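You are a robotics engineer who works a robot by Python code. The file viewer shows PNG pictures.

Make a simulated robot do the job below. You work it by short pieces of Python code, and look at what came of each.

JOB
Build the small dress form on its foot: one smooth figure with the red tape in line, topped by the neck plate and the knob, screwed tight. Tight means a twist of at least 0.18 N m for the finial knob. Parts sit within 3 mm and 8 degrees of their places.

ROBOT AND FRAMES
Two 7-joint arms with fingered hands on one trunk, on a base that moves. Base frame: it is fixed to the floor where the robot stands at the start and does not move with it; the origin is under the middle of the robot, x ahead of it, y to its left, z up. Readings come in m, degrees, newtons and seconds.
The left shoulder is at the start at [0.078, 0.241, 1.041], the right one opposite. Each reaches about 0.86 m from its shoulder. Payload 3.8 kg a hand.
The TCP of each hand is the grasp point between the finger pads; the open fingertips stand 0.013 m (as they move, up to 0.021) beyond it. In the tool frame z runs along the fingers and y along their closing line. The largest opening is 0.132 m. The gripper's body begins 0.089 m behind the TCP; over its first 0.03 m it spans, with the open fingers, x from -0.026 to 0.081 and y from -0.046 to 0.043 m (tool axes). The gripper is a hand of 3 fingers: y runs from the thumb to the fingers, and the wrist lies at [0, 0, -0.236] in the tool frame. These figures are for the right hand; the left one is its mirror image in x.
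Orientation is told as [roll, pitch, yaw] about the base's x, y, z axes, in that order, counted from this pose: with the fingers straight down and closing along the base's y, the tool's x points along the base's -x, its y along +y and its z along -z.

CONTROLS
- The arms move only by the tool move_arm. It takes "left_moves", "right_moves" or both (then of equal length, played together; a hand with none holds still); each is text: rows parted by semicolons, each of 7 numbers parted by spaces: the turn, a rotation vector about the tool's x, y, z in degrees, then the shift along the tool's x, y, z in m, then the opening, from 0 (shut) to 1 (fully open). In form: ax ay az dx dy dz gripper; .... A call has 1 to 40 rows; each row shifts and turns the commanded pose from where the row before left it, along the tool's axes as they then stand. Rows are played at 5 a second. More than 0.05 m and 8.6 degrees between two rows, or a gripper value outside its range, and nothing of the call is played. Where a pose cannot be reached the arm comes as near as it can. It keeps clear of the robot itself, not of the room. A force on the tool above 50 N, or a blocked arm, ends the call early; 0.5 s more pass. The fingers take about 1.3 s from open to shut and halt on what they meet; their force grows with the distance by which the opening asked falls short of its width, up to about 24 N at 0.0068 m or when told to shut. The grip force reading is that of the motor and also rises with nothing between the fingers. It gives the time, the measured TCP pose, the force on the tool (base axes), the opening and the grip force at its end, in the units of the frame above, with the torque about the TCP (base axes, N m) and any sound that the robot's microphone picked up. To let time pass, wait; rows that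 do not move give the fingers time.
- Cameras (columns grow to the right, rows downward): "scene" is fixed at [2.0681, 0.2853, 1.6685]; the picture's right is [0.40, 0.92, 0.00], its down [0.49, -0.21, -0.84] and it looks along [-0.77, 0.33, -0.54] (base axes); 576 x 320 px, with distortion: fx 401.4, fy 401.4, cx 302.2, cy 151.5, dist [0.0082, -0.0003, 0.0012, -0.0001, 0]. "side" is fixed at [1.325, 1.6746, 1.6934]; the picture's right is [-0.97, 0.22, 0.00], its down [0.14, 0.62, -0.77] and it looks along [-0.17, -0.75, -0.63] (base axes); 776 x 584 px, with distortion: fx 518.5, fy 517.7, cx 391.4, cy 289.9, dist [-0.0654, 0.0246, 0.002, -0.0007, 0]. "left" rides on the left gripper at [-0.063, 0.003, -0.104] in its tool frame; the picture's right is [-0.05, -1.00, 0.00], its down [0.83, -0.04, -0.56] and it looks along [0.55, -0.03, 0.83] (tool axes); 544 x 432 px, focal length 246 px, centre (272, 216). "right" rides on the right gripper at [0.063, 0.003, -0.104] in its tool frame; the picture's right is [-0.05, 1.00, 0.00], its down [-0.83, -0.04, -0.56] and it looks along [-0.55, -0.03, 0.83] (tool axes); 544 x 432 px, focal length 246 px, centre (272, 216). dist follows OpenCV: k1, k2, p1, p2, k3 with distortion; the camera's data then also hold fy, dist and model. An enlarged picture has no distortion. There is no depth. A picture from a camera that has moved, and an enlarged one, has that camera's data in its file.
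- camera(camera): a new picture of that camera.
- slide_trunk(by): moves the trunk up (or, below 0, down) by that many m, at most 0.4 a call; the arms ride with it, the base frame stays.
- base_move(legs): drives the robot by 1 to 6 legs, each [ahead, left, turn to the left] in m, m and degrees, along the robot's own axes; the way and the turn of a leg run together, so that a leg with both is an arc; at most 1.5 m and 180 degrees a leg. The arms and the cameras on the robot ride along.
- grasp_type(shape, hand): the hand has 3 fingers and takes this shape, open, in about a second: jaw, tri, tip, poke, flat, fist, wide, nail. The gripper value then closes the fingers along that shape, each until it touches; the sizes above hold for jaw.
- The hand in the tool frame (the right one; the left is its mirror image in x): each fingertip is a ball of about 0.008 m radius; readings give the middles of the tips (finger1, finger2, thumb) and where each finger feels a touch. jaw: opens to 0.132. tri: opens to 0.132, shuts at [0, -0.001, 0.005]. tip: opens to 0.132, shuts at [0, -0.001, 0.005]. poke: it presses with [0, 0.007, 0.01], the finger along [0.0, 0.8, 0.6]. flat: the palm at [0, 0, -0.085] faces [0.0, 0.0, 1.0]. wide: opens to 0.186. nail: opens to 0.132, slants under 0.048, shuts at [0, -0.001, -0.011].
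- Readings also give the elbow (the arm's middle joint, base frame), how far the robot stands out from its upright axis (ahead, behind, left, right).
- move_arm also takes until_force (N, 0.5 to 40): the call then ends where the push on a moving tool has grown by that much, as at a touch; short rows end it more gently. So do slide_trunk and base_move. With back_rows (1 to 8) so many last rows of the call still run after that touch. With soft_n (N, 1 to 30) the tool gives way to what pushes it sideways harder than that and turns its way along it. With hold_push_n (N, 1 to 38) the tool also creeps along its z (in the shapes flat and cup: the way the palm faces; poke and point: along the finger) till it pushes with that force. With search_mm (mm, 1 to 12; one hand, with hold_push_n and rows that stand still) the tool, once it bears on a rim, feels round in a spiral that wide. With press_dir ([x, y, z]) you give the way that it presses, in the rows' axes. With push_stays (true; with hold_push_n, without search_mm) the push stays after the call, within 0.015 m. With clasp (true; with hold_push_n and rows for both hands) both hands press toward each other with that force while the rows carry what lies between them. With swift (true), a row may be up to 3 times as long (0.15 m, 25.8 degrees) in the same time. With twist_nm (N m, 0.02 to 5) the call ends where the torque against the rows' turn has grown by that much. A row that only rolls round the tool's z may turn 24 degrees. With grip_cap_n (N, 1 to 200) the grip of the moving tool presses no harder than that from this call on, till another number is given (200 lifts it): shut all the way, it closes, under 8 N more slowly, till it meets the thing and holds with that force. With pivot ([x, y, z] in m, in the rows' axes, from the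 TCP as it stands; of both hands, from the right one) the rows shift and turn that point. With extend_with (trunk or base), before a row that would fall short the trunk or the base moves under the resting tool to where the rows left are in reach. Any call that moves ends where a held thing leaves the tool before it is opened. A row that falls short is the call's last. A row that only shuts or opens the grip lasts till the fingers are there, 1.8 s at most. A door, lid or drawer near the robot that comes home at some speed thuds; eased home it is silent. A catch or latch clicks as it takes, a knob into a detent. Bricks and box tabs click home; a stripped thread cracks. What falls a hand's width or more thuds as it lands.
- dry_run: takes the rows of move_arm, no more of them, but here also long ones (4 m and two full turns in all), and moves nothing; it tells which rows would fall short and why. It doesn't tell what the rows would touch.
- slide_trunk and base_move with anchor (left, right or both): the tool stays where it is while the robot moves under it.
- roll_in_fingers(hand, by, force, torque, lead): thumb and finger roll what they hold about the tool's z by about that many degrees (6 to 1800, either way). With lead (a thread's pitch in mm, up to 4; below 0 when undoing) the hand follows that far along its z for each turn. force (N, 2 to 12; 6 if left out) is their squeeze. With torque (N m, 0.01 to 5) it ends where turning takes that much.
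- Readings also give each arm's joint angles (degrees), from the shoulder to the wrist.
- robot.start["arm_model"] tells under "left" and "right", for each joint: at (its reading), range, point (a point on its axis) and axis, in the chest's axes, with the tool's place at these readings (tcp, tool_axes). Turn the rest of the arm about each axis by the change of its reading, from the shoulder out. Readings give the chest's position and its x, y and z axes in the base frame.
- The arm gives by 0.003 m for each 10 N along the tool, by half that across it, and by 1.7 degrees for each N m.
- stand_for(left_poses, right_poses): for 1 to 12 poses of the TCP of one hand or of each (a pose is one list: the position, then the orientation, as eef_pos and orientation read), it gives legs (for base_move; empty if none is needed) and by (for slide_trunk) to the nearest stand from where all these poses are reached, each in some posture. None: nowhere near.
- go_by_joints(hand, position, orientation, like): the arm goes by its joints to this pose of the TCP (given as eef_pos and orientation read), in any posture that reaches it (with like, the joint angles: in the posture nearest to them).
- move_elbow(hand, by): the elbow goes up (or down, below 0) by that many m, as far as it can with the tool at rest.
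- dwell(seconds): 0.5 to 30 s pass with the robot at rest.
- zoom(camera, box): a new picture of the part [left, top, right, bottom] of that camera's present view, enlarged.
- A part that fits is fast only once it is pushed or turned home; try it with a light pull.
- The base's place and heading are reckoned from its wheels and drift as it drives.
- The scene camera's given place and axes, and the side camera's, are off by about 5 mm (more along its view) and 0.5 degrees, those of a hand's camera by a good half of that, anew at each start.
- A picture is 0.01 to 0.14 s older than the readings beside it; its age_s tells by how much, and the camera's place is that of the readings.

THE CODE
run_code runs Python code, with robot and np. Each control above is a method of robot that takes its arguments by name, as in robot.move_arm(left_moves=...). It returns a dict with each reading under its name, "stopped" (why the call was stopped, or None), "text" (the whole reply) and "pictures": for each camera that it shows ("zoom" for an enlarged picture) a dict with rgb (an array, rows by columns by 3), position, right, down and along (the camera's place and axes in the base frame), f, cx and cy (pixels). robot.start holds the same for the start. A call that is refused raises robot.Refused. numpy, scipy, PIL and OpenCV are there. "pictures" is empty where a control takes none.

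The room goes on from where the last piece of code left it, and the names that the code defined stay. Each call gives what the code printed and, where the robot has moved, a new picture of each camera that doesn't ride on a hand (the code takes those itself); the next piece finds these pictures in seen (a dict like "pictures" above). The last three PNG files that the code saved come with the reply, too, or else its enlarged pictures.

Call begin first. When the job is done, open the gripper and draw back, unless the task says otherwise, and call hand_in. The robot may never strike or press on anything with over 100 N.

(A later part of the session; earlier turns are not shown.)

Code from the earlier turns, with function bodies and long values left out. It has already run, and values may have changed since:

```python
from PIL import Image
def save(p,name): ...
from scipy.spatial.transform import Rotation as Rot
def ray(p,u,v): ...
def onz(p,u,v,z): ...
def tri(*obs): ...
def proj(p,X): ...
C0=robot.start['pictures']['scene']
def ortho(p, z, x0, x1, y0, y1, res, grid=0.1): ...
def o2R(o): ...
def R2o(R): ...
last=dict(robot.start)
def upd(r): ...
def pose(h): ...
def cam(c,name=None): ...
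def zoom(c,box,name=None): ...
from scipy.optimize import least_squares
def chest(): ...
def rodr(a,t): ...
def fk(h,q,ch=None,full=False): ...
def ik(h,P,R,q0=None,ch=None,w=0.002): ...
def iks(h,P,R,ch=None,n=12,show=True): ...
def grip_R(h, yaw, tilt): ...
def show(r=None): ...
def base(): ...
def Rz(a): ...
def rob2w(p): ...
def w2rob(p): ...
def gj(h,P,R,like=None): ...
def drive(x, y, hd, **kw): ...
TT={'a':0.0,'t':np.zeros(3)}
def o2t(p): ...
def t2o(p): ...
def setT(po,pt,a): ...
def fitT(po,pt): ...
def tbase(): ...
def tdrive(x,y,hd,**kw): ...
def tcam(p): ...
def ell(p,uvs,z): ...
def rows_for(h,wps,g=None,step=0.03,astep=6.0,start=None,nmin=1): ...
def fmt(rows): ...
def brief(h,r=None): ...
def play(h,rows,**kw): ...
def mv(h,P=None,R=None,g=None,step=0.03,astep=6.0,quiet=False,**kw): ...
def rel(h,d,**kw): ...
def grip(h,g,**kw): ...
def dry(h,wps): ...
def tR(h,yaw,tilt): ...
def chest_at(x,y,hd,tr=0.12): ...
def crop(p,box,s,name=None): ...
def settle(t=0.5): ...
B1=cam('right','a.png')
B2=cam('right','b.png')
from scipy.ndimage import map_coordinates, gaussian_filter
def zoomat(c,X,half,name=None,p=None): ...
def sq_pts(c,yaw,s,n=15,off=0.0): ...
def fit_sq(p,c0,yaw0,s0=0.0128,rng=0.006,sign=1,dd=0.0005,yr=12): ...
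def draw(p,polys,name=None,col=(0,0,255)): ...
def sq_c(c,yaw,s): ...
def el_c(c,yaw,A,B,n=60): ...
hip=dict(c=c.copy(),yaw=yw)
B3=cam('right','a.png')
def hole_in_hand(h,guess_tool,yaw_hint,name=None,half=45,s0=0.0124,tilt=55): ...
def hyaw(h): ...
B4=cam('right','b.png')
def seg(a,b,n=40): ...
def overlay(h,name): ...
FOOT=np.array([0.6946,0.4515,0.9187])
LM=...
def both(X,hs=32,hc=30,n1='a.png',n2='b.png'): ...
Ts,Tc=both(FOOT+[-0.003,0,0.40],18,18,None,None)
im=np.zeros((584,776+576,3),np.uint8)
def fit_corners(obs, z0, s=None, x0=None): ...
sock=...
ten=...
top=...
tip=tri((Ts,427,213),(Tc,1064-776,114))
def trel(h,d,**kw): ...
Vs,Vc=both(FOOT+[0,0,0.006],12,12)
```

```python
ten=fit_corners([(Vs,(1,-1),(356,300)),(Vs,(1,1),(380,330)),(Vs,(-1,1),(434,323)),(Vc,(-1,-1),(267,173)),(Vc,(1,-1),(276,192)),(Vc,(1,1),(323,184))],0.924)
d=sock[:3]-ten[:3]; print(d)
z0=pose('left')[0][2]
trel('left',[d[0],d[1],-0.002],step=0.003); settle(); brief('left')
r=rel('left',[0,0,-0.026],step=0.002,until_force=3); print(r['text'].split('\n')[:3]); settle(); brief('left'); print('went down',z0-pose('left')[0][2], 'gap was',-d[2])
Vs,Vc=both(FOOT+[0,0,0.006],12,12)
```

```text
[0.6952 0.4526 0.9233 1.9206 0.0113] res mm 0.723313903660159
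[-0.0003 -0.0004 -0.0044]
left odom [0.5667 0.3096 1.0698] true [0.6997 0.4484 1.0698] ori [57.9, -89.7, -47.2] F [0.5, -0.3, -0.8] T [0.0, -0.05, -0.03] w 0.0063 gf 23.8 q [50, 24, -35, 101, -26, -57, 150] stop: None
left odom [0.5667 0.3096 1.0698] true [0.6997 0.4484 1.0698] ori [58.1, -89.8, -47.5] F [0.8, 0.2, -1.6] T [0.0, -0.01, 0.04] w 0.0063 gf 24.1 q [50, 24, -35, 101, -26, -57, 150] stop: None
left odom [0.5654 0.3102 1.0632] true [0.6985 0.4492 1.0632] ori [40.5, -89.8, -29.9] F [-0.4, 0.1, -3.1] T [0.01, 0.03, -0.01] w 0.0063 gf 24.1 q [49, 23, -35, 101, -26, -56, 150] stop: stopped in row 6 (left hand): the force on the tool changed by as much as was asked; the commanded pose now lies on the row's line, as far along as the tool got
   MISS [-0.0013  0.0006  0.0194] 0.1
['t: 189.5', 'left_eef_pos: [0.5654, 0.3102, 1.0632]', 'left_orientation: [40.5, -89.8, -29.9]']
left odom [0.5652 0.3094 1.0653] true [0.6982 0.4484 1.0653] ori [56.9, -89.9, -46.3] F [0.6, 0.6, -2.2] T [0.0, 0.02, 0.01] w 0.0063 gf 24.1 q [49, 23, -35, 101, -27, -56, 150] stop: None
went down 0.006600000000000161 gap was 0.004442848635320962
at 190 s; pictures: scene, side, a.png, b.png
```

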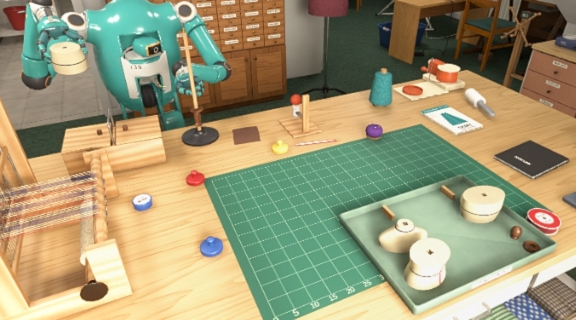

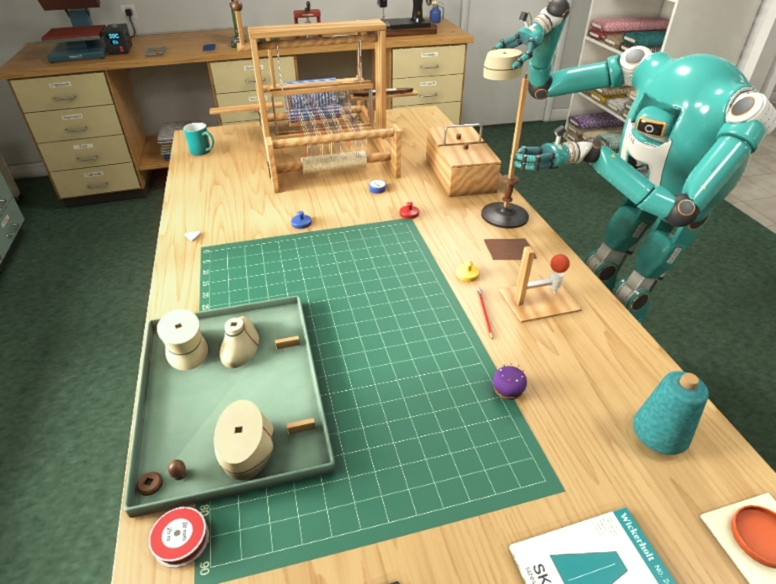

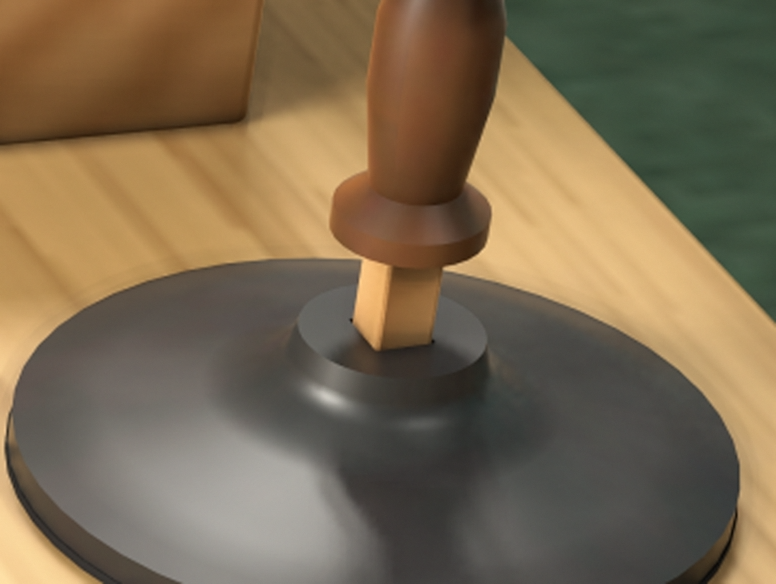

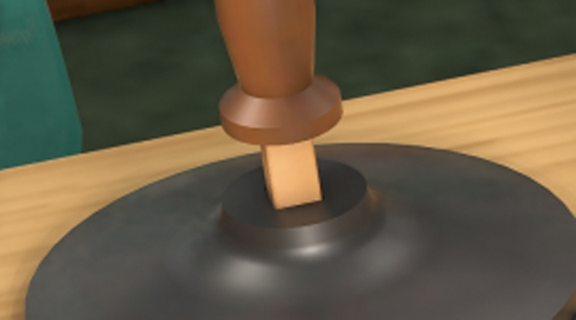

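```python
r=upd(robot.move_arm(left_moves=fmt([[0,0,0,0,0,0,0]]*12),hold_push_n=10,press_dir=[1,0,0])); brief('left',r)
print([l for l in r['text'].split('\n') if not l.startswith(('right','chest','trunk','robot','stands'))])
print('went down',z0-pose('left')[0][2])
Vs,Vc=both(FOOT+[0,0,0.006],12,12)
```

```text
left odom [0.5643 0.3103 1.0424] true [0.6974 0.4494 1.0424] ori [143.5, -89.6, -132.7] F [-1.8, 1.7, 7.8] T [-0.01, -0.01, 0.06] w 0.0063 gf 24.2 q [47, 22, -35, 99, -31, -53, 152] stop: None
['t: 192.6', 'left_eef_pos: [0.5643, 0.3103, 1.0424]', 'left_orientation: [143.5, -89.6, -132.7]', 'left_wrist_force: [-1.8, 1.7, 7.8]', 'left_mean force: [-0.3, 0.13, 2.28]', 'left_ft_torque: [-0.01, -0.01, 0.06]', 'left_grip_width: 0.0063', 'left_gripper_force: 24.2', 'left_shape: jaw', 'left_fingertips: [[-0.012, 0.0101, 0.005], [0.0118, 0.0101, 0.0043], [0.0004, -0.012, 0.0044]]', 'left_touch: [[-0.0118, 0.0056, 0.0047], [0.0104, 0.006, 0.0042], [0.0, -0.006, 0.0042]]', 'left_joint angles: [46.7, 21.9, -35.3, 98.7, -30.6, -53.4, 152.0]', 'left_elbow: [0.1015, 0.4325, 0.9495]', "left joints allow a turn about the tool's z of: [360.0, -70.0]", 'heard: snap']
went down 0.02950000000000008
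at 193 s; pictures: scene, side, a.png, b.png
```

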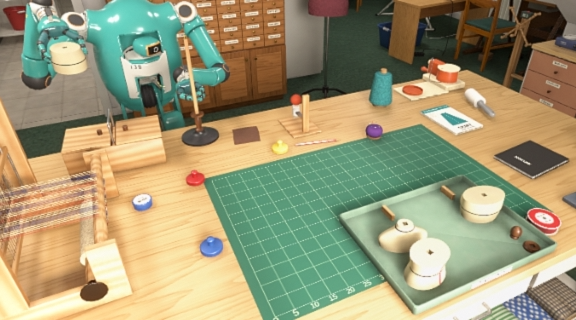

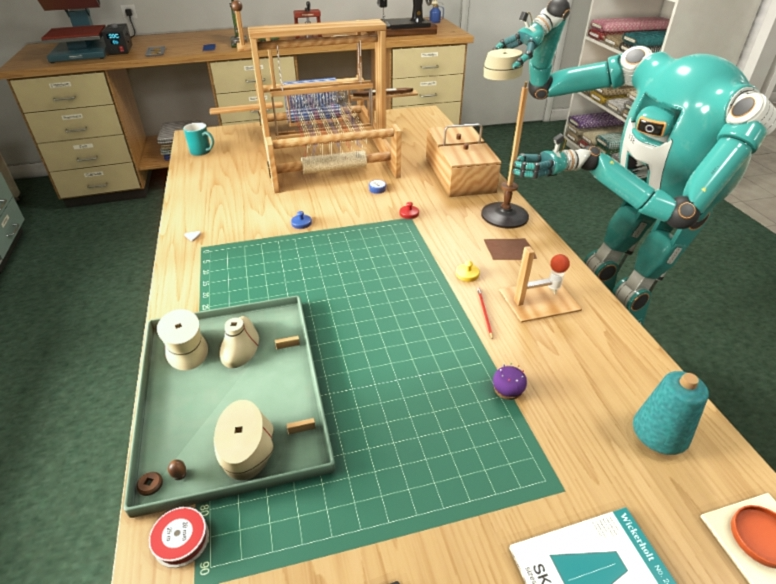

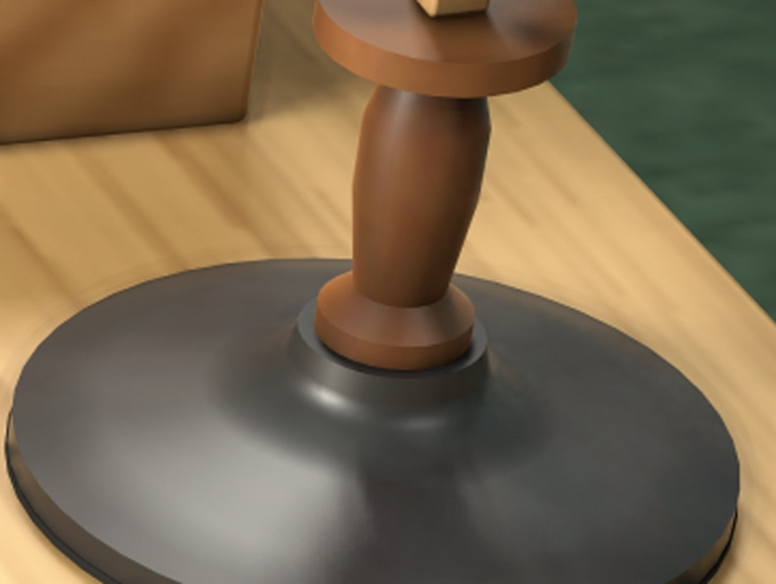

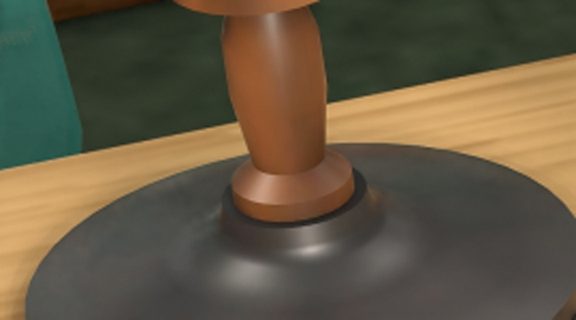

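```python
rel('left',[0,0,0.001]); settle(); brief('left')
grip('left',0.5)
P,R=pose('left'); mv('left',P-R[:,2]*0.08+[0,0,0.03],step=0.015)
b,a=base()
mv('left',rob2w([0.50,0.36,1.2]),grip_R('left',a-15,75),g=1.0,step=0.025,astep=4)
Ts,Tc=both(FOOT+[0,0,0.372],14,14)
```

```text
left odom [0.5643 0.3102 1.0424] true [0.6974 0.4493 1.0424] ori [149.7, -89.7, -139.1] F [-1.5, 2.2, 8.1] T [0.04, -0.02, 0.03] w 0.0063 gf 23.8 q [46, 21, -34, 99, -31, -53, 150] stop: None
left odom [0.5643 0.3103 1.0425] true [0.6974 0.4494 1.0425] ori [143.2, -89.6, -132.4] F [-2.0, 1.7, 7.0] T [-0.01, -0.04, 0.06] w 0.0063 gf 24.1 q [46, 21, -34, 99, -31, -53, 150] stop: None
left odom [0.5643 0.3102 1.0422] true [0.6974 0.4493 1.0422] ori [145.0, -89.7, -134.2] F [0.4, 0.6, 0.0] T [0.03, 0.01, 0.01] w 0.0649 gf 0.0 q [46, 21, -34, 99, -31, -53, 150] stop: None
left odom [0.4858 0.2933 1.0699] true [0.6173 0.444  1.0699] ori [140.0, -89.8, -129.5] F [-0.1, -0.3, -0.2] T [0.03, -0.02, 0.01] w 0.065 gf 0.1 q [40, 23, -35, 118, -29, -65, 143] stop: None
left odom [0.3376 0.5437 1.1987] true [0.5072 0.7134 1.1987] ori [-0.5, -75.0, 0.8] F [0.1, 0.4, -0.8] T [-0.03, 0.0, 0.0] w 0.132 gf 0.1 q [13, 75, 25, 127, 64, -52, 118] stop: None
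at 201 s; pictures: scene, side, a.png, b.png
```

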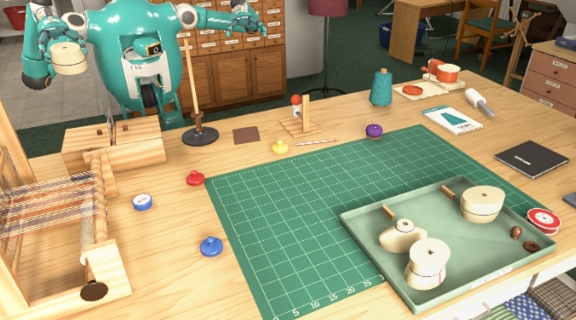

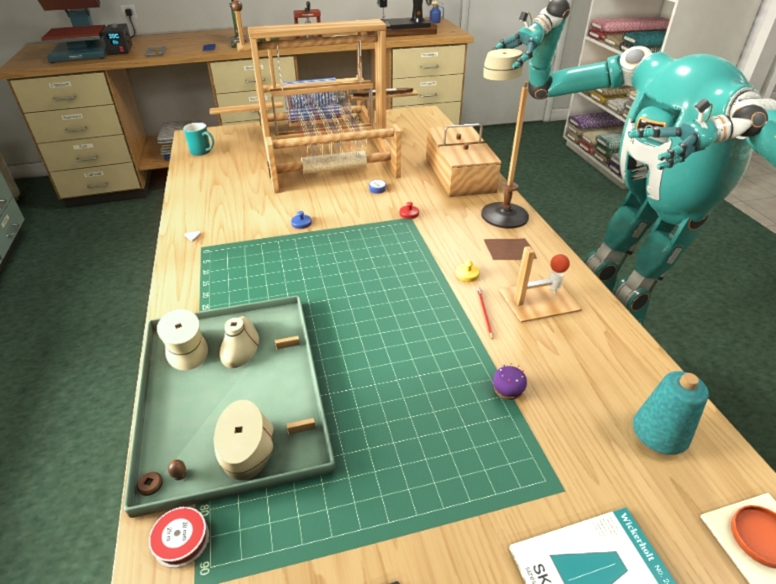

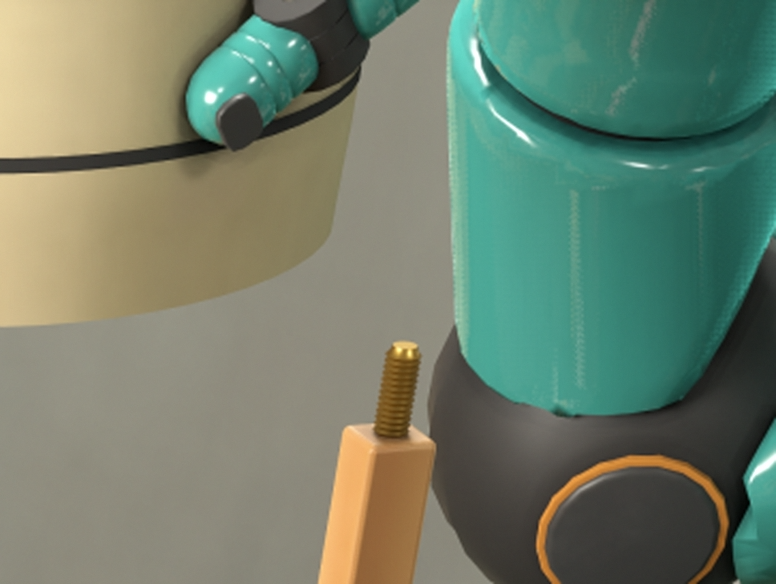

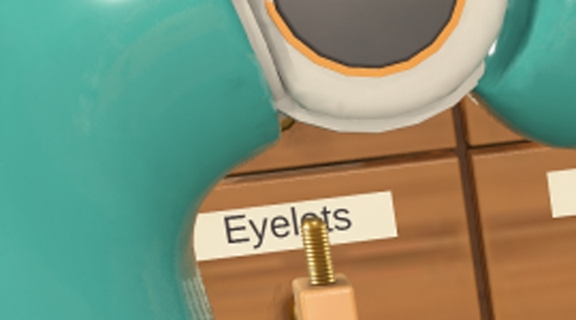

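```python
top=fit_corners([(Ts,(1,-1),(343,425)),(Ts,(1,1),(373,447)),(Ts,(-1,1),(437,444)),(Tc,(-1,-1),(293,278)),(Tc,(1,-1),(299,291)),(Tc,(1,1),(353,286))],1.29)
TIP=tri((Ts,405,345),(Tc,313,220)); print(TIP); TIP=TIP[0]; TOP=top[:3]
tdrive(-0.04,0.3,None); tdrive(-0.03,0.66,-15); tdrive(0.1,0.66,None)
show()
```

```text
[0.6934 0.453  1.2672 2.1073 0.0111] res mm 2.2444361969730076
(array([0.6934, 0.453 , 1.281 ]), [0.0022, 0.0022])
drive -> [-0.1409, 0.0559, 14.8] None
  true (array([-0.0374,  0.3006]), np.float64(6.413272447981285))
drive -> [-0.1858, 0.4013, -6.5] None
  true (array([-0.0314,  0.6488]), np.float64(-14.886727552018726))
drive -> [-0.0585, 0.4288, -6.7] None
  true (array([0.0985, 0.6575]), np.float64(-15.086727552018715))
t 209.2 stopped None base [-0.0585, 0.4288, -6.7] out [0.557, 0.28, 0.63, 0.488] trunk [-0.473, 0.008]
  left [0.4799, 0.7269, 1.1999] [-0.4, -75.1, -21.3] F [-1.0, 0.7, 0.0] T [-0.01, 0.01, 0.02] w 0.132 gf 0.0 q [12.6, 75.3, 25.3, 127.1, 64.4, -51.7, 116.6]
  right [0.4297, 0.0841, 1.2217] [-0.4, 54.9, -176.9] F [-0.5, 0.4, -0.9] T [0.0, 0.0, 0.02] w 0.085 gf 23.7 q [62.2, 43.6, 11.2, 120.2, 47.4, -114.5, 112.4]
at 209 s; pictures: scene, side
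```

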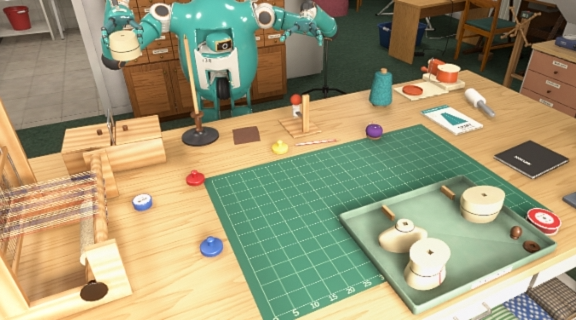

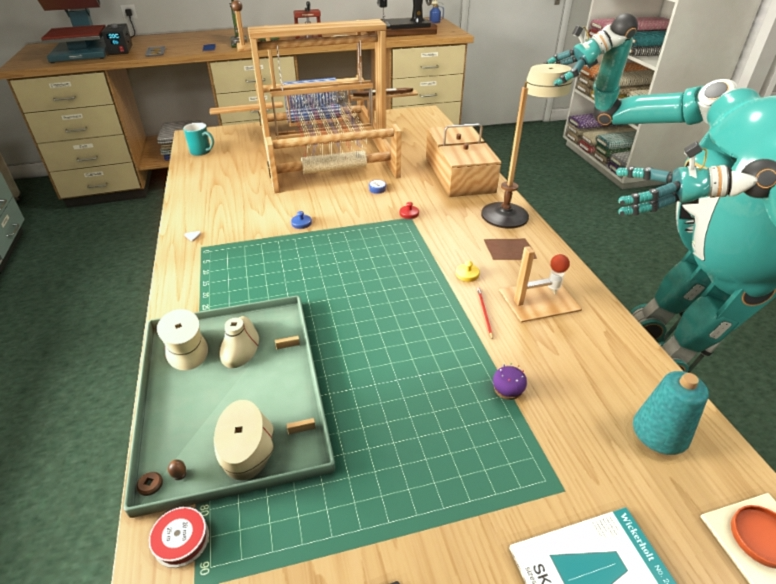

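```python
r=upd(robot.move_elbow(hand='right',by=0.2)); brief('right',r); print(last['right_elbow'])
P,R=pose('right')
mv('right',t2o([0.55,0.33,1.37]),tR('right',3,55),step=0.02,astep=3)
mv('right',t2o([0.69,0.453,1.36]),tR('right',3,55),step=0.015,astep=3); settle(); brief('right'); print(last['right_elbow'])
Vs,Vc=both(TIP+[0,0,0.04],60,56)
B5=cam('right','c.png')
```

```text
right odom [0.4299 0.0854 1.2209] true [0.5316 0.2465 1.2209] ori [-0.3, 54.8, -176.9] F [0.0, -0.1, -1.6] T [-0.04, 0.04, 0.01] w 0.085 gf 23.9 q [83, 94, -46, 121, 76, -63, 138] stop: None
[0.0224, -0.1146, 1.2753]
right odom [0.4375 0.1714 1.372 ] true [0.5517 0.3305 1.372 ] ori [0.2, 55.3, -168.6] F [0.2, -0.1, -0.9] T [0.03, -0.04, -0.04] w 0.085 gf 24.2 q [110, 76, -45, 103, 86, -84, 129] stop: None
right odom [0.5534 0.3132 1.3588] true [0.687  0.4539 1.3588] ori [0.1, 54.8, -168.2] F [-0.5, -0.1, -0.5] T [-0.02, 0.02, -0.05] w 0.085 gf 24.3 q [117, 47, -55, 78, 72, -79, 131] stop: None
   MISS [-0.0031  0.0004 -0.0012] 0.4
right odom [0.5557 0.3134 1.3586] true [0.6893 0.4537 1.3586] ori [0.1, 54.9, -168.3] F [0.2, -0.1, -1.3] T [-0.03, 0.0, -0.02] w 0.085 gf 24.2 q [117, 47, -55, 78, 71, -79, 131] stop: None
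[0.2141, 0.0721, 1.3367]
at 217 s; pictures: scene, side, a.png, b.png, c.png
```

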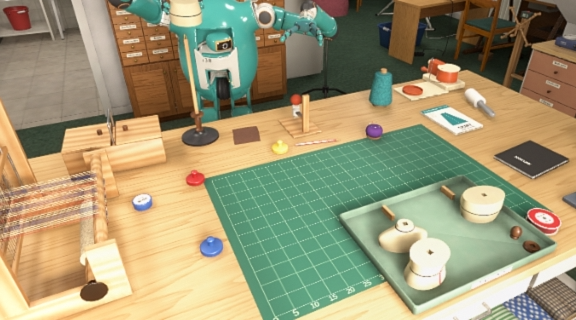

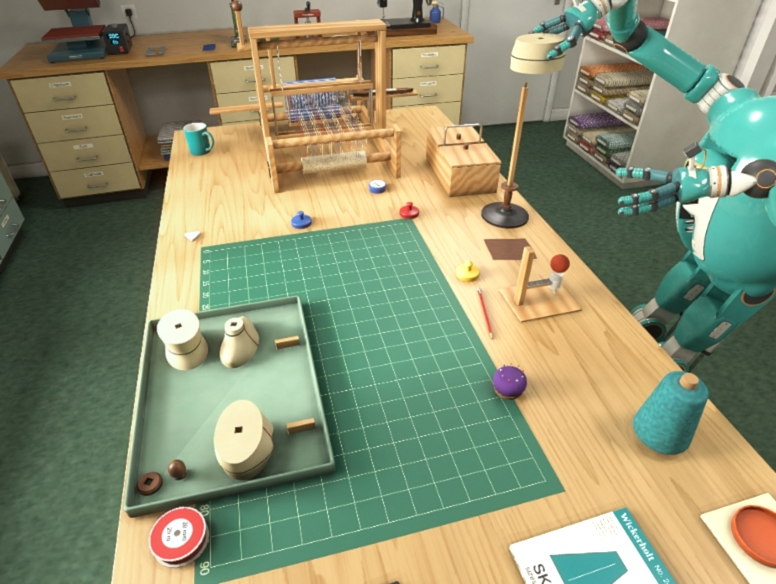

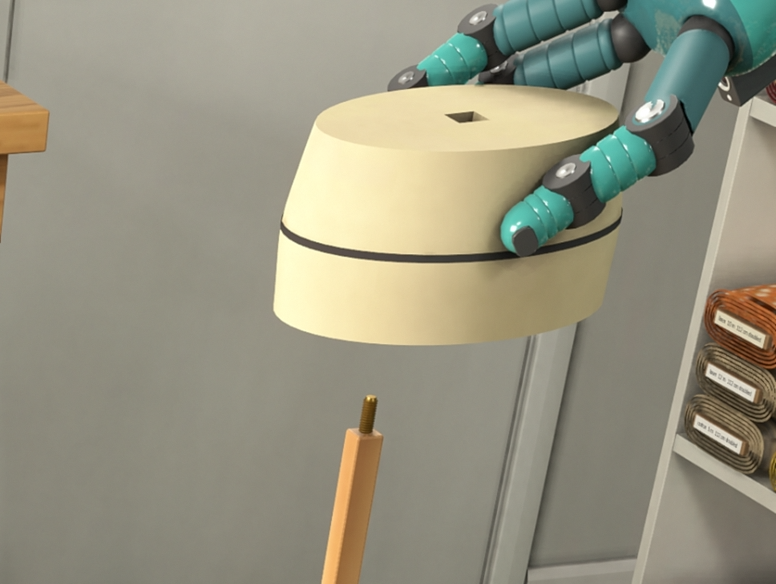

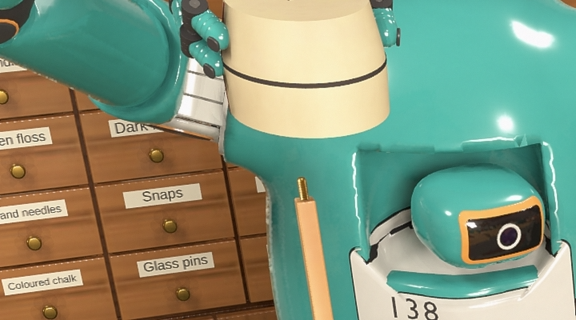

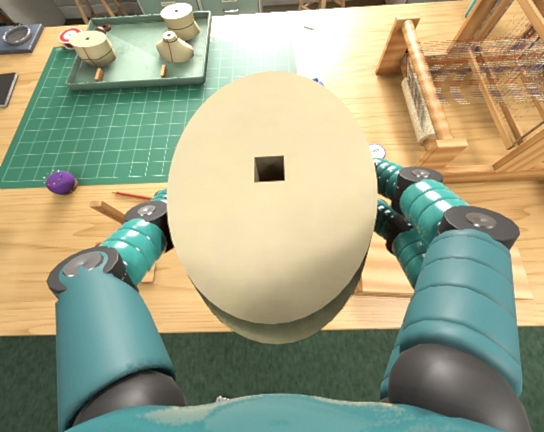

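```python
def edges_along(p,P3,N3,w,sig=0.8):
    im=np.asarray(p['rgb']).astype(float); im=np.log(gaussian_filter(im,(sig,sig,0))+15)
    a=proj(p,P3); T3=np.cross(N3[1],N3[0]); b=proj(p,P3+T3*1e-4); t=b-a; t/=np.linalg.norm(t,axis=1)[:,None]; n=np.c_[t[:,1],-t[:,0]]
    s=np.arange(-w,w+.01,0.25); uv=a[:,None,:]+s[None,:,None]*n[:,None,:]
    prof=np.stack([map_coordinates(im[...,k],[uv[...,1],uv[...,0]],order=1,mode='nearest') for k in range(3)],-1)
    g=np.linalg.norm(prof[:,4:]-prof[:,:-4],axis=2); ss=s[2:-2]
    g2=np.minimum(g,0.25)*np.exp(-0.5*(ss/(w*0.8))**2)+0.2*g
    i=np.clip(g2.argmax(1),1,len(ss)-2); k=np.arange(len(i))
    y0,y1,y2=g[k,i-1],g[k,i],g[k,i+1]; dl=np.clip(0.5*(y0-y2)/np.minimum(y0-2*y1+y2,-1e-9),-1,1)*0.25
    H,W=im.shape[:2]; ok=(y1>0.02)&(a[:,0]>3)&(a[:,0]<W-4)&(a[:,1]>3)&(a[:,1]<H-4)
    return a+n*(ss[i]+dl)[:,None],n,ok
TH=np.linspace(0,2*np.pi,120,endpoint=False)
def top_model(d):
    A,B,s,ox=d[:4]
    E=np.c_[A/2*np.cos(TH),B/2*np.sin(TH)+ox,0*TH]; En=np.c_[B*np.cos(TH),A*np.sin(TH),0*TH]; En/=np.linalg.norm(En,axis=1)[:,None]
    Q=sq_pts(np.zeros(3),0,s,8); Qn=np.repeat(np.array([[1,0,0],[0,1,0],[-1,0,0],[0,-1,0.]]),8,0)
    return np.vstack([E,Q]),np.vstack([En,Qn])
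def fit_top(ps,c,R,d,free='pose',ws=(8,5,3,2),name=None):
    c=np.array(c,float); R=R.copy(); d=np.array(d,float)
    if isinstance(ps,dict): ps=[ps]
    def app(x):
        if free=='pose': return c+x[:3]*1e-3,Rot.from_rotvec(np.radians(x[3:6])).as_matrix()@R,d
        if free=='flat': return c+np.r_[x[:2],0]*1e-3,Rz(x[2])@R,d+x[3:7]*1e-3
        if free=='flatz': return c+np.r_[x[:2],x[7]]*1e-3,Rz(x[2])@R,d+x[3:7]*1e-3
        if free=='xy': return c+np.r_[x[:2],0]*1e-3,Rz(x[2])@R,d
        if free=='xyz': return c+x[:3]*1e-3,Rz(x[3])@R,d
    nx={'pose':6,'flat':7,'flatz':8,'xy':3,'xyz':4}[free]
    for w in ws:
        M,N=top_model(d); ob=[edges_along(p,c+M@R.T,(N@R.T,R[:,2]),w) for p in ps]
        def f(x):
            c1,R1,d1=app(x); M1,_=top_model(d1)
            return np.concatenate([((proj(p,c1+M1@R1.T)-m)*n).sum(1)[ok] for p,(m,n,ok) in zip(ps,ob)])
        r=least_squares(f,np.zeros(nx),loss='cauchy',f_scale=0.3 if w<4 else 1.0); c,R,d=app(r.x)
    print('fit: inliers %d/%d med %.2f'%((np.abs(r.fun)<0.7).sum(),len(r.fun),np.median(np.abs(r.fun))))
    if name: draw(ps[0],[c+top_model(d)[0][:120]@R.T,c+sq_c(np.zeros(3),0,d[2])@R.T],name)
    return c,R,d
c,R,d=fit_top(B2,hip['c'],Rz(hip['yaw']),[0.119,0.085,0.0124,0],'flat'); print(c,d)
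c,R,d=fit_top(B3,[1.3566,0.959,0.9545],Rz(hip['yaw']),d,'flat'); print(c,d)
c,R,d=fit_top([B3,B2,B1],c,R,d,'flatz',ws=(5,3,2)); print(c,d)
c,R,d=fit_top(B3,c,R,d,'flat',ws=(3,2),name='a.png'); print(c,d)
c1,R1,_=fit_top(B3,c,R,d,'pose',ws=(2,2)); print('ref check',c1,R1[:,2])
def camframe(p): return np.array(p['position']),np.array([p['right'],p['down'],p['along']]).T
def carry(pa,pb,c,R):
    oa,Ra=camframe(pa); ob,Rb=camframe(pb); M=Rb@np.linalg.inv(Ra); U,_,Vt=np.linalg.svd(M); M=U@Vt
    return ob+M@(c-oa),M@R
hip.update(ref=B3,cref=c,Rref=R,d=d)
for p in (B4,B5):
    c2,R2=carry(B3,p,c,R); c3,R3,_=fit_top(p,c2,R2,d,'pose',ws=(12,8,5,3,2),name='b.png'); print(c3-c2,'tilt',np.degrees(R3[:2,2]),'yaw',np.degrees(np.arctan2(R3[1,0],R3[0,0]))+TT['a'],o2t(c3))
```

```text
fit: inliers 150/152 med 0.19
[1.3564 0.9597 0.9545] [ 0.118   0.0859  0.0113 -0.    ]
fit: inliers 152/152 med 0.18
[1.3568 0.9588 0.9545] [ 0.1159  0.084   0.0117 -0.    ]
fit: inliers 306/453 med 0.44
[1.3567 0.9584 0.9537] [ 0.1169  0.085   0.0118 -0.0001]
fit: inliers 152/152 med 0.16
[1.3568 0.9584 0.9537] [ 0.117   0.0848  0.0118 -0.    ]
fit: inliers 152/152 med 0.17
ref check [1.3568 0.9584 0.9538] [ 0.     -0.0005  1.    ]
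fit: inliers 146/152 med 0.23
[ 0.0014  0.0001 -0.0003] tilt [ 0.088  -0.1242] yaw -100.94035393552424 [1.5771 0.9752 0.9841]
fit: inliers 138/149 med 0.22
[ 0.0025  0.002  -0.0018] tilt [2.135  1.9013] yaw 3.259530565598835 [0.695  0.4535 1.3837]
at 217 s; pictures: a.png, b.png
```

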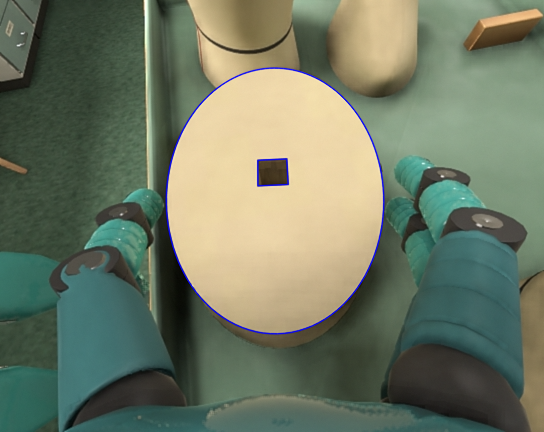

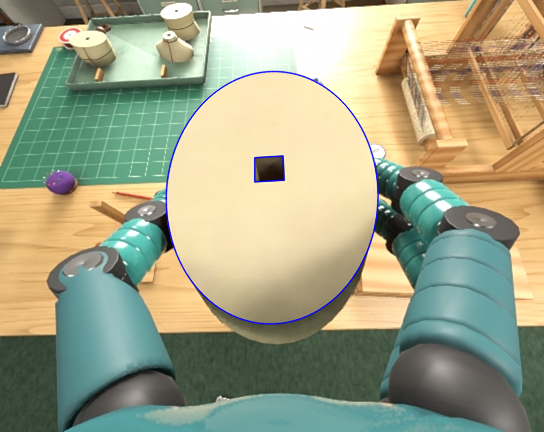

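```python
def sec_pose(h,S,name=None,ws=(10,6,3,2)):
    p=cam(h); c2,R2=carry(S.get('p',S['ref']),p,S.get('cl',S['cref']),S.get('Rl',S['Rref']))
    c3,R3,_=fit_top(p,c2,R2,S['d'],'pose',ws=ws,name=name); S.update(p=p,cl=c3,Rl=R3)
    print('section: top true',o2t(c3),'tilt',np.degrees(R3[:2,2]),'true yaw %.2f'%(np.degrees(np.arctan2(R3[1,0],R3[0,0]))+TT['a']))
    return c3,R3
def place_sec(h,S,ctarget,yaw_odom,**kw):
    c3,R3=S['cl'],S['Rl']; P,R=pose(h); M=Rz(yaw_odom)@R3.T
    return mv(h,np.array(ctarget)+M@(P-c3),M@R,**kw)
hip.update(p=B5,cl=c3,Rl=R3)
place_sec('right',hip,t2o([0.6934,0.453,1.363]),2.0-TT['a'],step=0.005,astep=1); settle()
sec_pose('right',hip)
Vs,Vc=both(TIP+[0,0,0.04],45,42)
```

```text
right odom [0.5541 0.3133 1.3378] true [0.6877 0.4539 1.3378] ori [-2.7, 57.2, -172.2] F [0.4, -0.3, -0.5] T [-0.01, 0.0, 0.02] w 0.085 gf 23.9 q [113, 49, -55, 85, 68, -77, 137] stop: None
fit: inliers 139/148 med 0.22
section: top true [0.6939 0.4526 1.3621] tilt [ 0.2235 -0.1852] true yaw 1.67
at 219 s; pictures: scene, side, a.png, b.png
```

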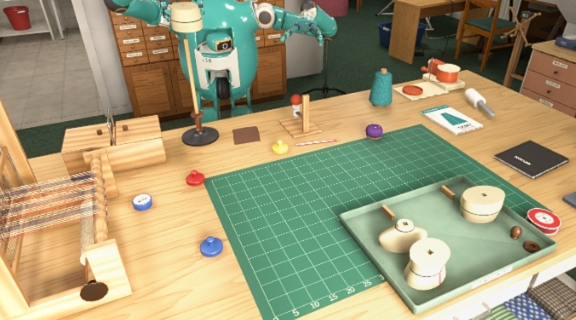

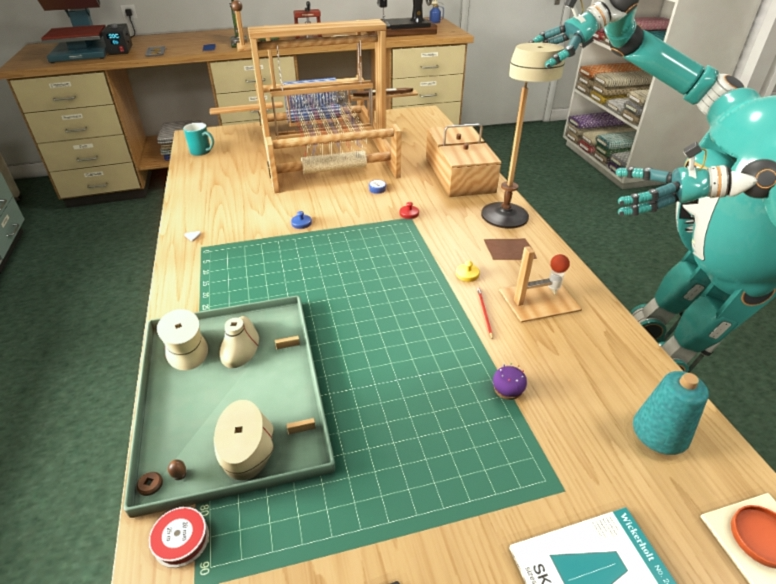

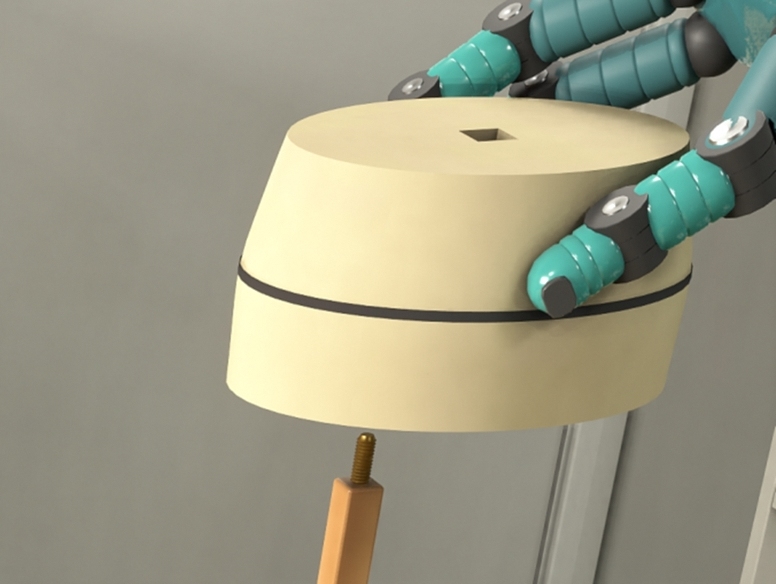

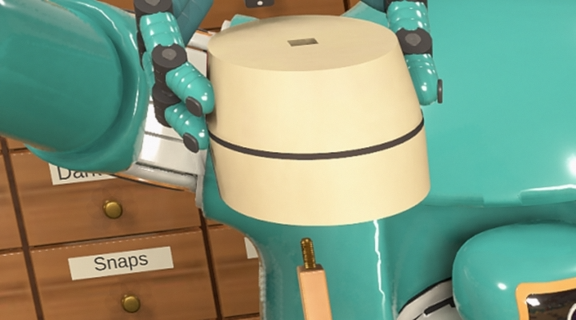

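```python
def fixed_hole(Vs,Vc,us,uc,d,name=None):
    X,e=tri((Vs,*us),(Vc,*uc))
    Xs=onz(Vs,*us,X[2]); 
    o,dr=ray(Vs,*us); Xs=o+dr*((X-o)@dr)
    cs,Rs,_=fit_top(Vs,Xs,Rz(2),d,'xyz',ws=(10,6,3,2),name=name)
    o,dr=ray(Vc,*uc); Xc=o+dr*((X-o)@dr)
    cc,Rc,_=fit_top(Vc,Xc,Rz(2),d,'xyz',ws=(6,3,2))
    X2,e=tri((Vs,*proj(Vs,cs)[0]),(Vc,*proj(Vc,cc)[0]))
    ys,yc=[np.degrees(np.arctan2(R[1,0],R[0,0])) for R in (Rs,Rc)]
    print('picked',X,'fitted',X2,e,'yaw side %.1f scene %.1f'%(ys,yc)); return X2,ys,yc
X,ys,yc=fixed_hole(Vs,Vc,(487,135),(302,42),hip['d']*1.015,'a.png')
AX=np.array([0.6931,0.4532])
print(AX-X[:2])
```

```text
fit: inliers 139/149 med 0.20
fit: inliers 131/145 med 0.22
picked [0.6782 0.4671 1.368 ] fitted [0.6782 0.4675 1.3682] [0.0023, 0.0023] yaw side -3.0 scene -1.5
[ 0.0149 -0.0143]
at 219 s; pictures: a.png
```

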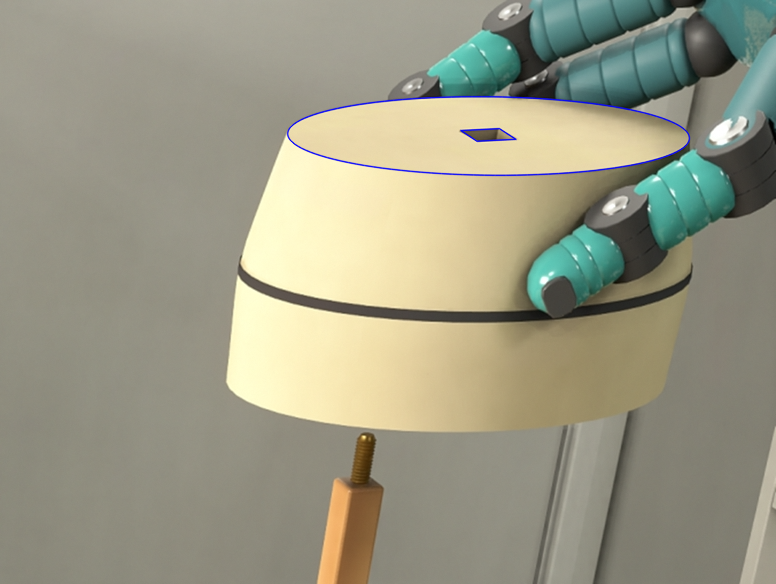

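```python
LM.update(bust=np.array([1.4579,1.1056,0.9586]),waist=np.array([1.5781,0.8218,0.9653]),neck=np.array([1.4692,0.8328,0.9552]))
obs={'pin':(61,181),'tape':(376,151),'bust':(89,37),'waist':(176,9),'neck':(170,36)}
a_old=TT['a']; c3o=hip['cl']
fitT([onz(B5,*obs[k],LM[k][2]) for k in obs],[LM[k] for k in obs]); print(tbase(), o2t(c3o))
setT(c3o,X,TT['a'])
place_sec('right',hip,t2o(np.r_[AX,c3o[2]]),2.0-TT['a'],step=0.005,astep=1); settle()
sec_pose('right',hip)
Vs,Vc=both(TIP+[0,0,0.04],45,42)
def fixed_auto(S,h,name='a.png'):
    global Vs,Vc
    Xg=o2t(S['cl'])+[0,0,0.006]
    Vs,Vc=both(np.r_[TIP[:2],Xg[2]-0.04],45,42,None,'b.png')
    X,ys,yc=fixed_hole(Vs,Vc,proj(Vs,Xg)[0]+S.get('os',0),proj(Vc,Xg)[0]+S.get('oc',0),S['d']*1.015,name)
    print('offset to axis',AX-X[:2]); return X
hip['os']=np.array([0,0.]); hip['oc']=np.array([0,0.])
print(proj(Vs,o2t(hip['cl'])+[0,0,.006]),proj(Vc,o2t(hip['cl'])+[0,0,.006]))
```

```text
T -8.954212602567758 [0.0908 0.2515 0.    ] res [0.0118 0.0076 0.0072 0.0063 0.0132]
(array([0.1   , 0.6841]), np.float64(-15.654212602567753)) [0.6931 0.4734 1.3621]
right odom [0.5712 0.2985 1.3391] true [0.6866 0.4515 1.3391] ori [-2.1, 57.5, -170.7] F [0.9, -0.1, -1.4] T [0.02, 0.0, -0.01] w 0.085 gf 24.1 q [112, 49, -55, 81, 68, -75, 132] stop: None
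   MISS [ 0.0002 -0.003   0.0009] 0.2
fit: inliers 140/150 med 0.22
section: top true [0.6933 0.4536 1.3632] tilt [-0.0259 -0.0252] true yaw 2.05
[[416.3763 130.282 ]] [[275.5189  44.1768]]
at 221 s; pictures: scene, side, a.png, b.png
```

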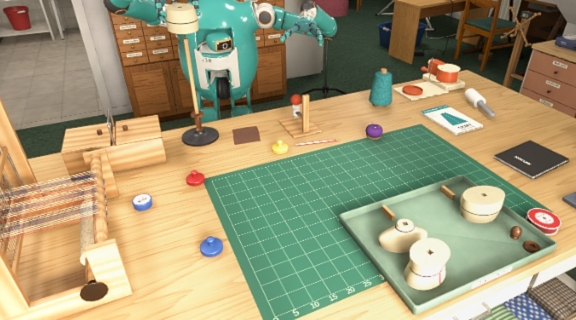

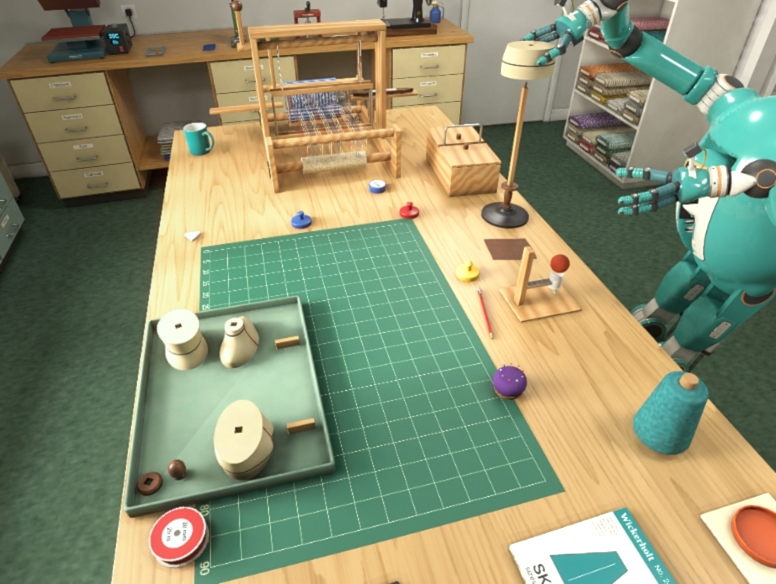

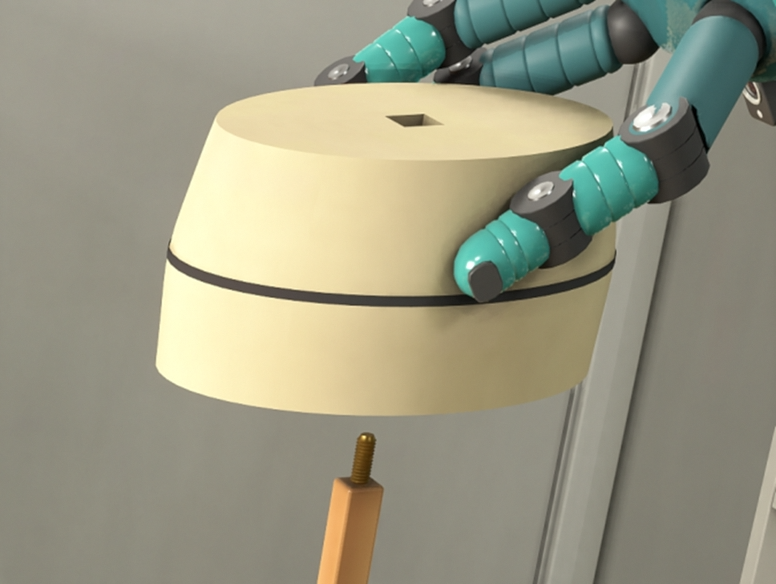

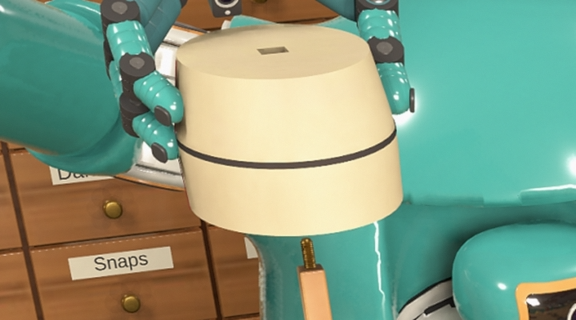

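```python
X,ys,yc=fixed_hole(Vs,Vc,(412,121),(272,51),hip['d']*1.015); print(AX-X[:2])
hip['os']=np.array([-4,-9.]); hip['oc']=np.array([-3.5,7.])
d=AX-X[:2]
z0=pose('right')[0][2]; print('top z',X[2],'bottom approx',X[2]-0.072)
trel('right',[d[0],d[1],-0.008],step=0.003); settle(); 
r=rel('right',[0,0,-0.04],step=0.003,until_force=2.5); r2=settle(); brief('right'); print(r2['right_mean force'],'down',z0-pose('right')[0][2])
sec_pose('right',hip)
Vs,Vc=both(TIP+[0,0,0.0],45,42)
```

```text
fit: inliers 117/149 med 0.37
fit: inliers 107/146 med 0.47
picked [0.6943 0.4509 1.3688] fitted [0.6937 0.4513 1.3692] [0.0023, 0.0023] yaw side -4.9 scene 1.6
[-0.0006  0.0019]
top z 1.3692244754702243 bottom approx 1.2972244754702242
right odom [0.5702 0.301  1.3302] true [0.686  0.4541 1.3302] ori [-2.1, 57.7, -170.6] F [-0.1, -0.3, -0.7] T [-0.01, -0.03, 0.0] w 0.085 gf 23.8 q [112, 50, -56, 83, 68, -74, 134] stop: None
right odom [0.5705 0.3015 1.2904] true [0.6864 0.4546 1.2904] ori [-1.9, 57.6, -170.6] F [0.4, -2.6, -0.2] T [-0.04, -0.02, 0.01] w 0.0851 gf 23.8 q [108, 50, -57, 88, 64, -72, 138] stop: None
right odom [0.5704 0.3015 1.2904] true [0.6863 0.4546 1.2904] ori [-1.9, 57.6, -170.6] F [0.6, -2.0, -0.4] T [-0.05, -0.01, -0.01] w 0.0851 gf 23.9 q [108, 50, -57, 88, 65, -72, 138] stop: None
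[-0.03, -1.09, -0.98] down 0.04859999999999998
fit: inliers 138/148 med 0.23
section: top true [0.6915 0.4541 1.3131] tilt [-0.3585  0.3526] true yaw 1.97
at 226 s; pictures: scene, side, a.png, b.png
```

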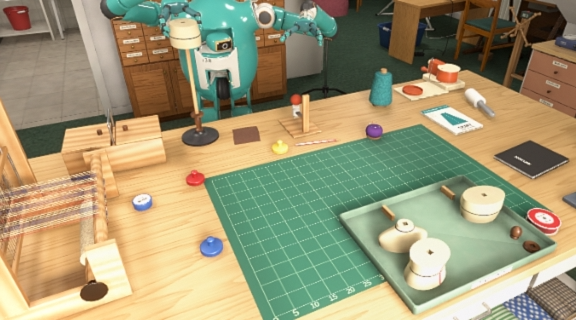

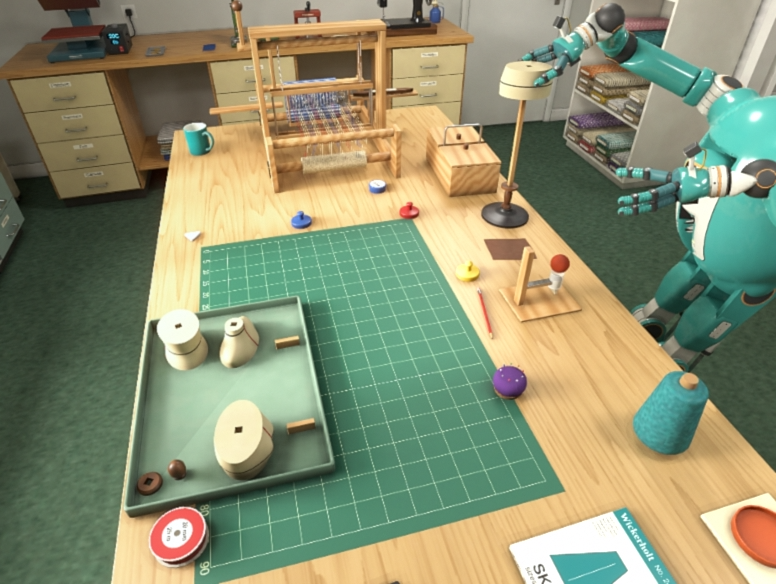

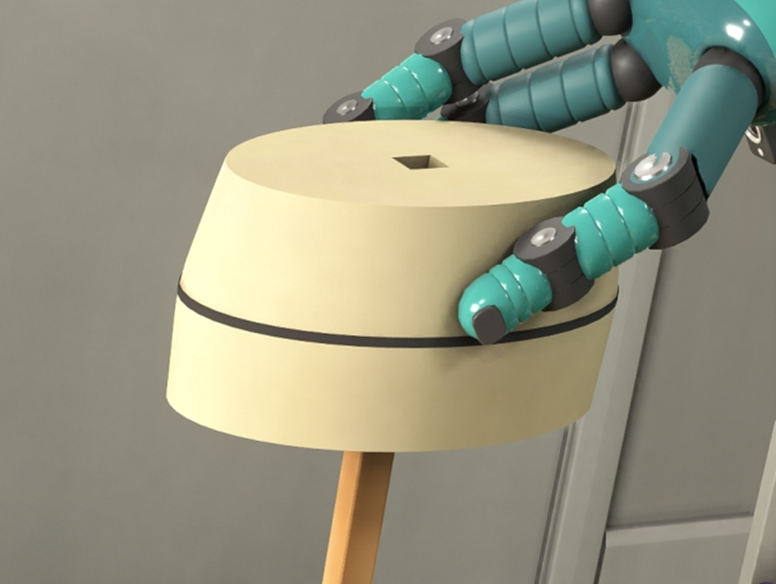

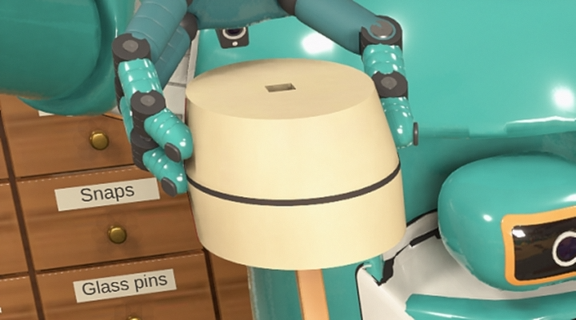

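```python
def slide_down(h,zend,w=1.0,stage=0.04,uf=3.0,maxn=14):
    for i in range(maxn):
        r=settle(0.6); F=np.array(r[h+'_mean force']); P,R=pose(h)
        lat=np.clip(F[:2]*0.0005,-0.001,0.001)*(np.abs(F[:2])>0.35)
        print('z %.4f F'%P[2],F,'lat',lat)
        if P[2]<zend+0.001: return False
        if np.linalg.norm(F[:2])>3.5: print('side force high'); return None
        dz=min(stage,P[2]-zend)
        r=play(h,rows_for(h,[(P+np.r_[lat,-0.003],R),(P+np.r_[lat,-dz],R)],step=0.005),until_force=uf)
        if r['stopped']:
            r2=settle(0.6); print('stopped at',pose(h)[0],r[h+'_wrist_force'],r2[h+'_mean force'],[l for l in r['text'].split('\n') if 'heard' in l]); return True
print(slide_down('right',1.18))
sec_pose('right',hip); cam('right','a.png');
zoom('side',[440,60,640,240],'b.png');
```

```text
z 1.2905 F [ 0.3  -1.63 -0.59] lat [ 0.     -0.0008]
z 1.2497 F [-0.28 -0.04 -1.27] lat [-0. -0.]
stopped at [0.5709 0.2994 1.2279] [1.6, 1.3, -2.5] [2.18, 1.37, -2.26] []
True
fit: inliers 118/140 med 0.20
section: top true [0.691  0.4533 1.2521] tilt [ 0.1523 -0.9316] true yaw 1.02
at 232 s; pictures: scene, side, a.png, b.png
```

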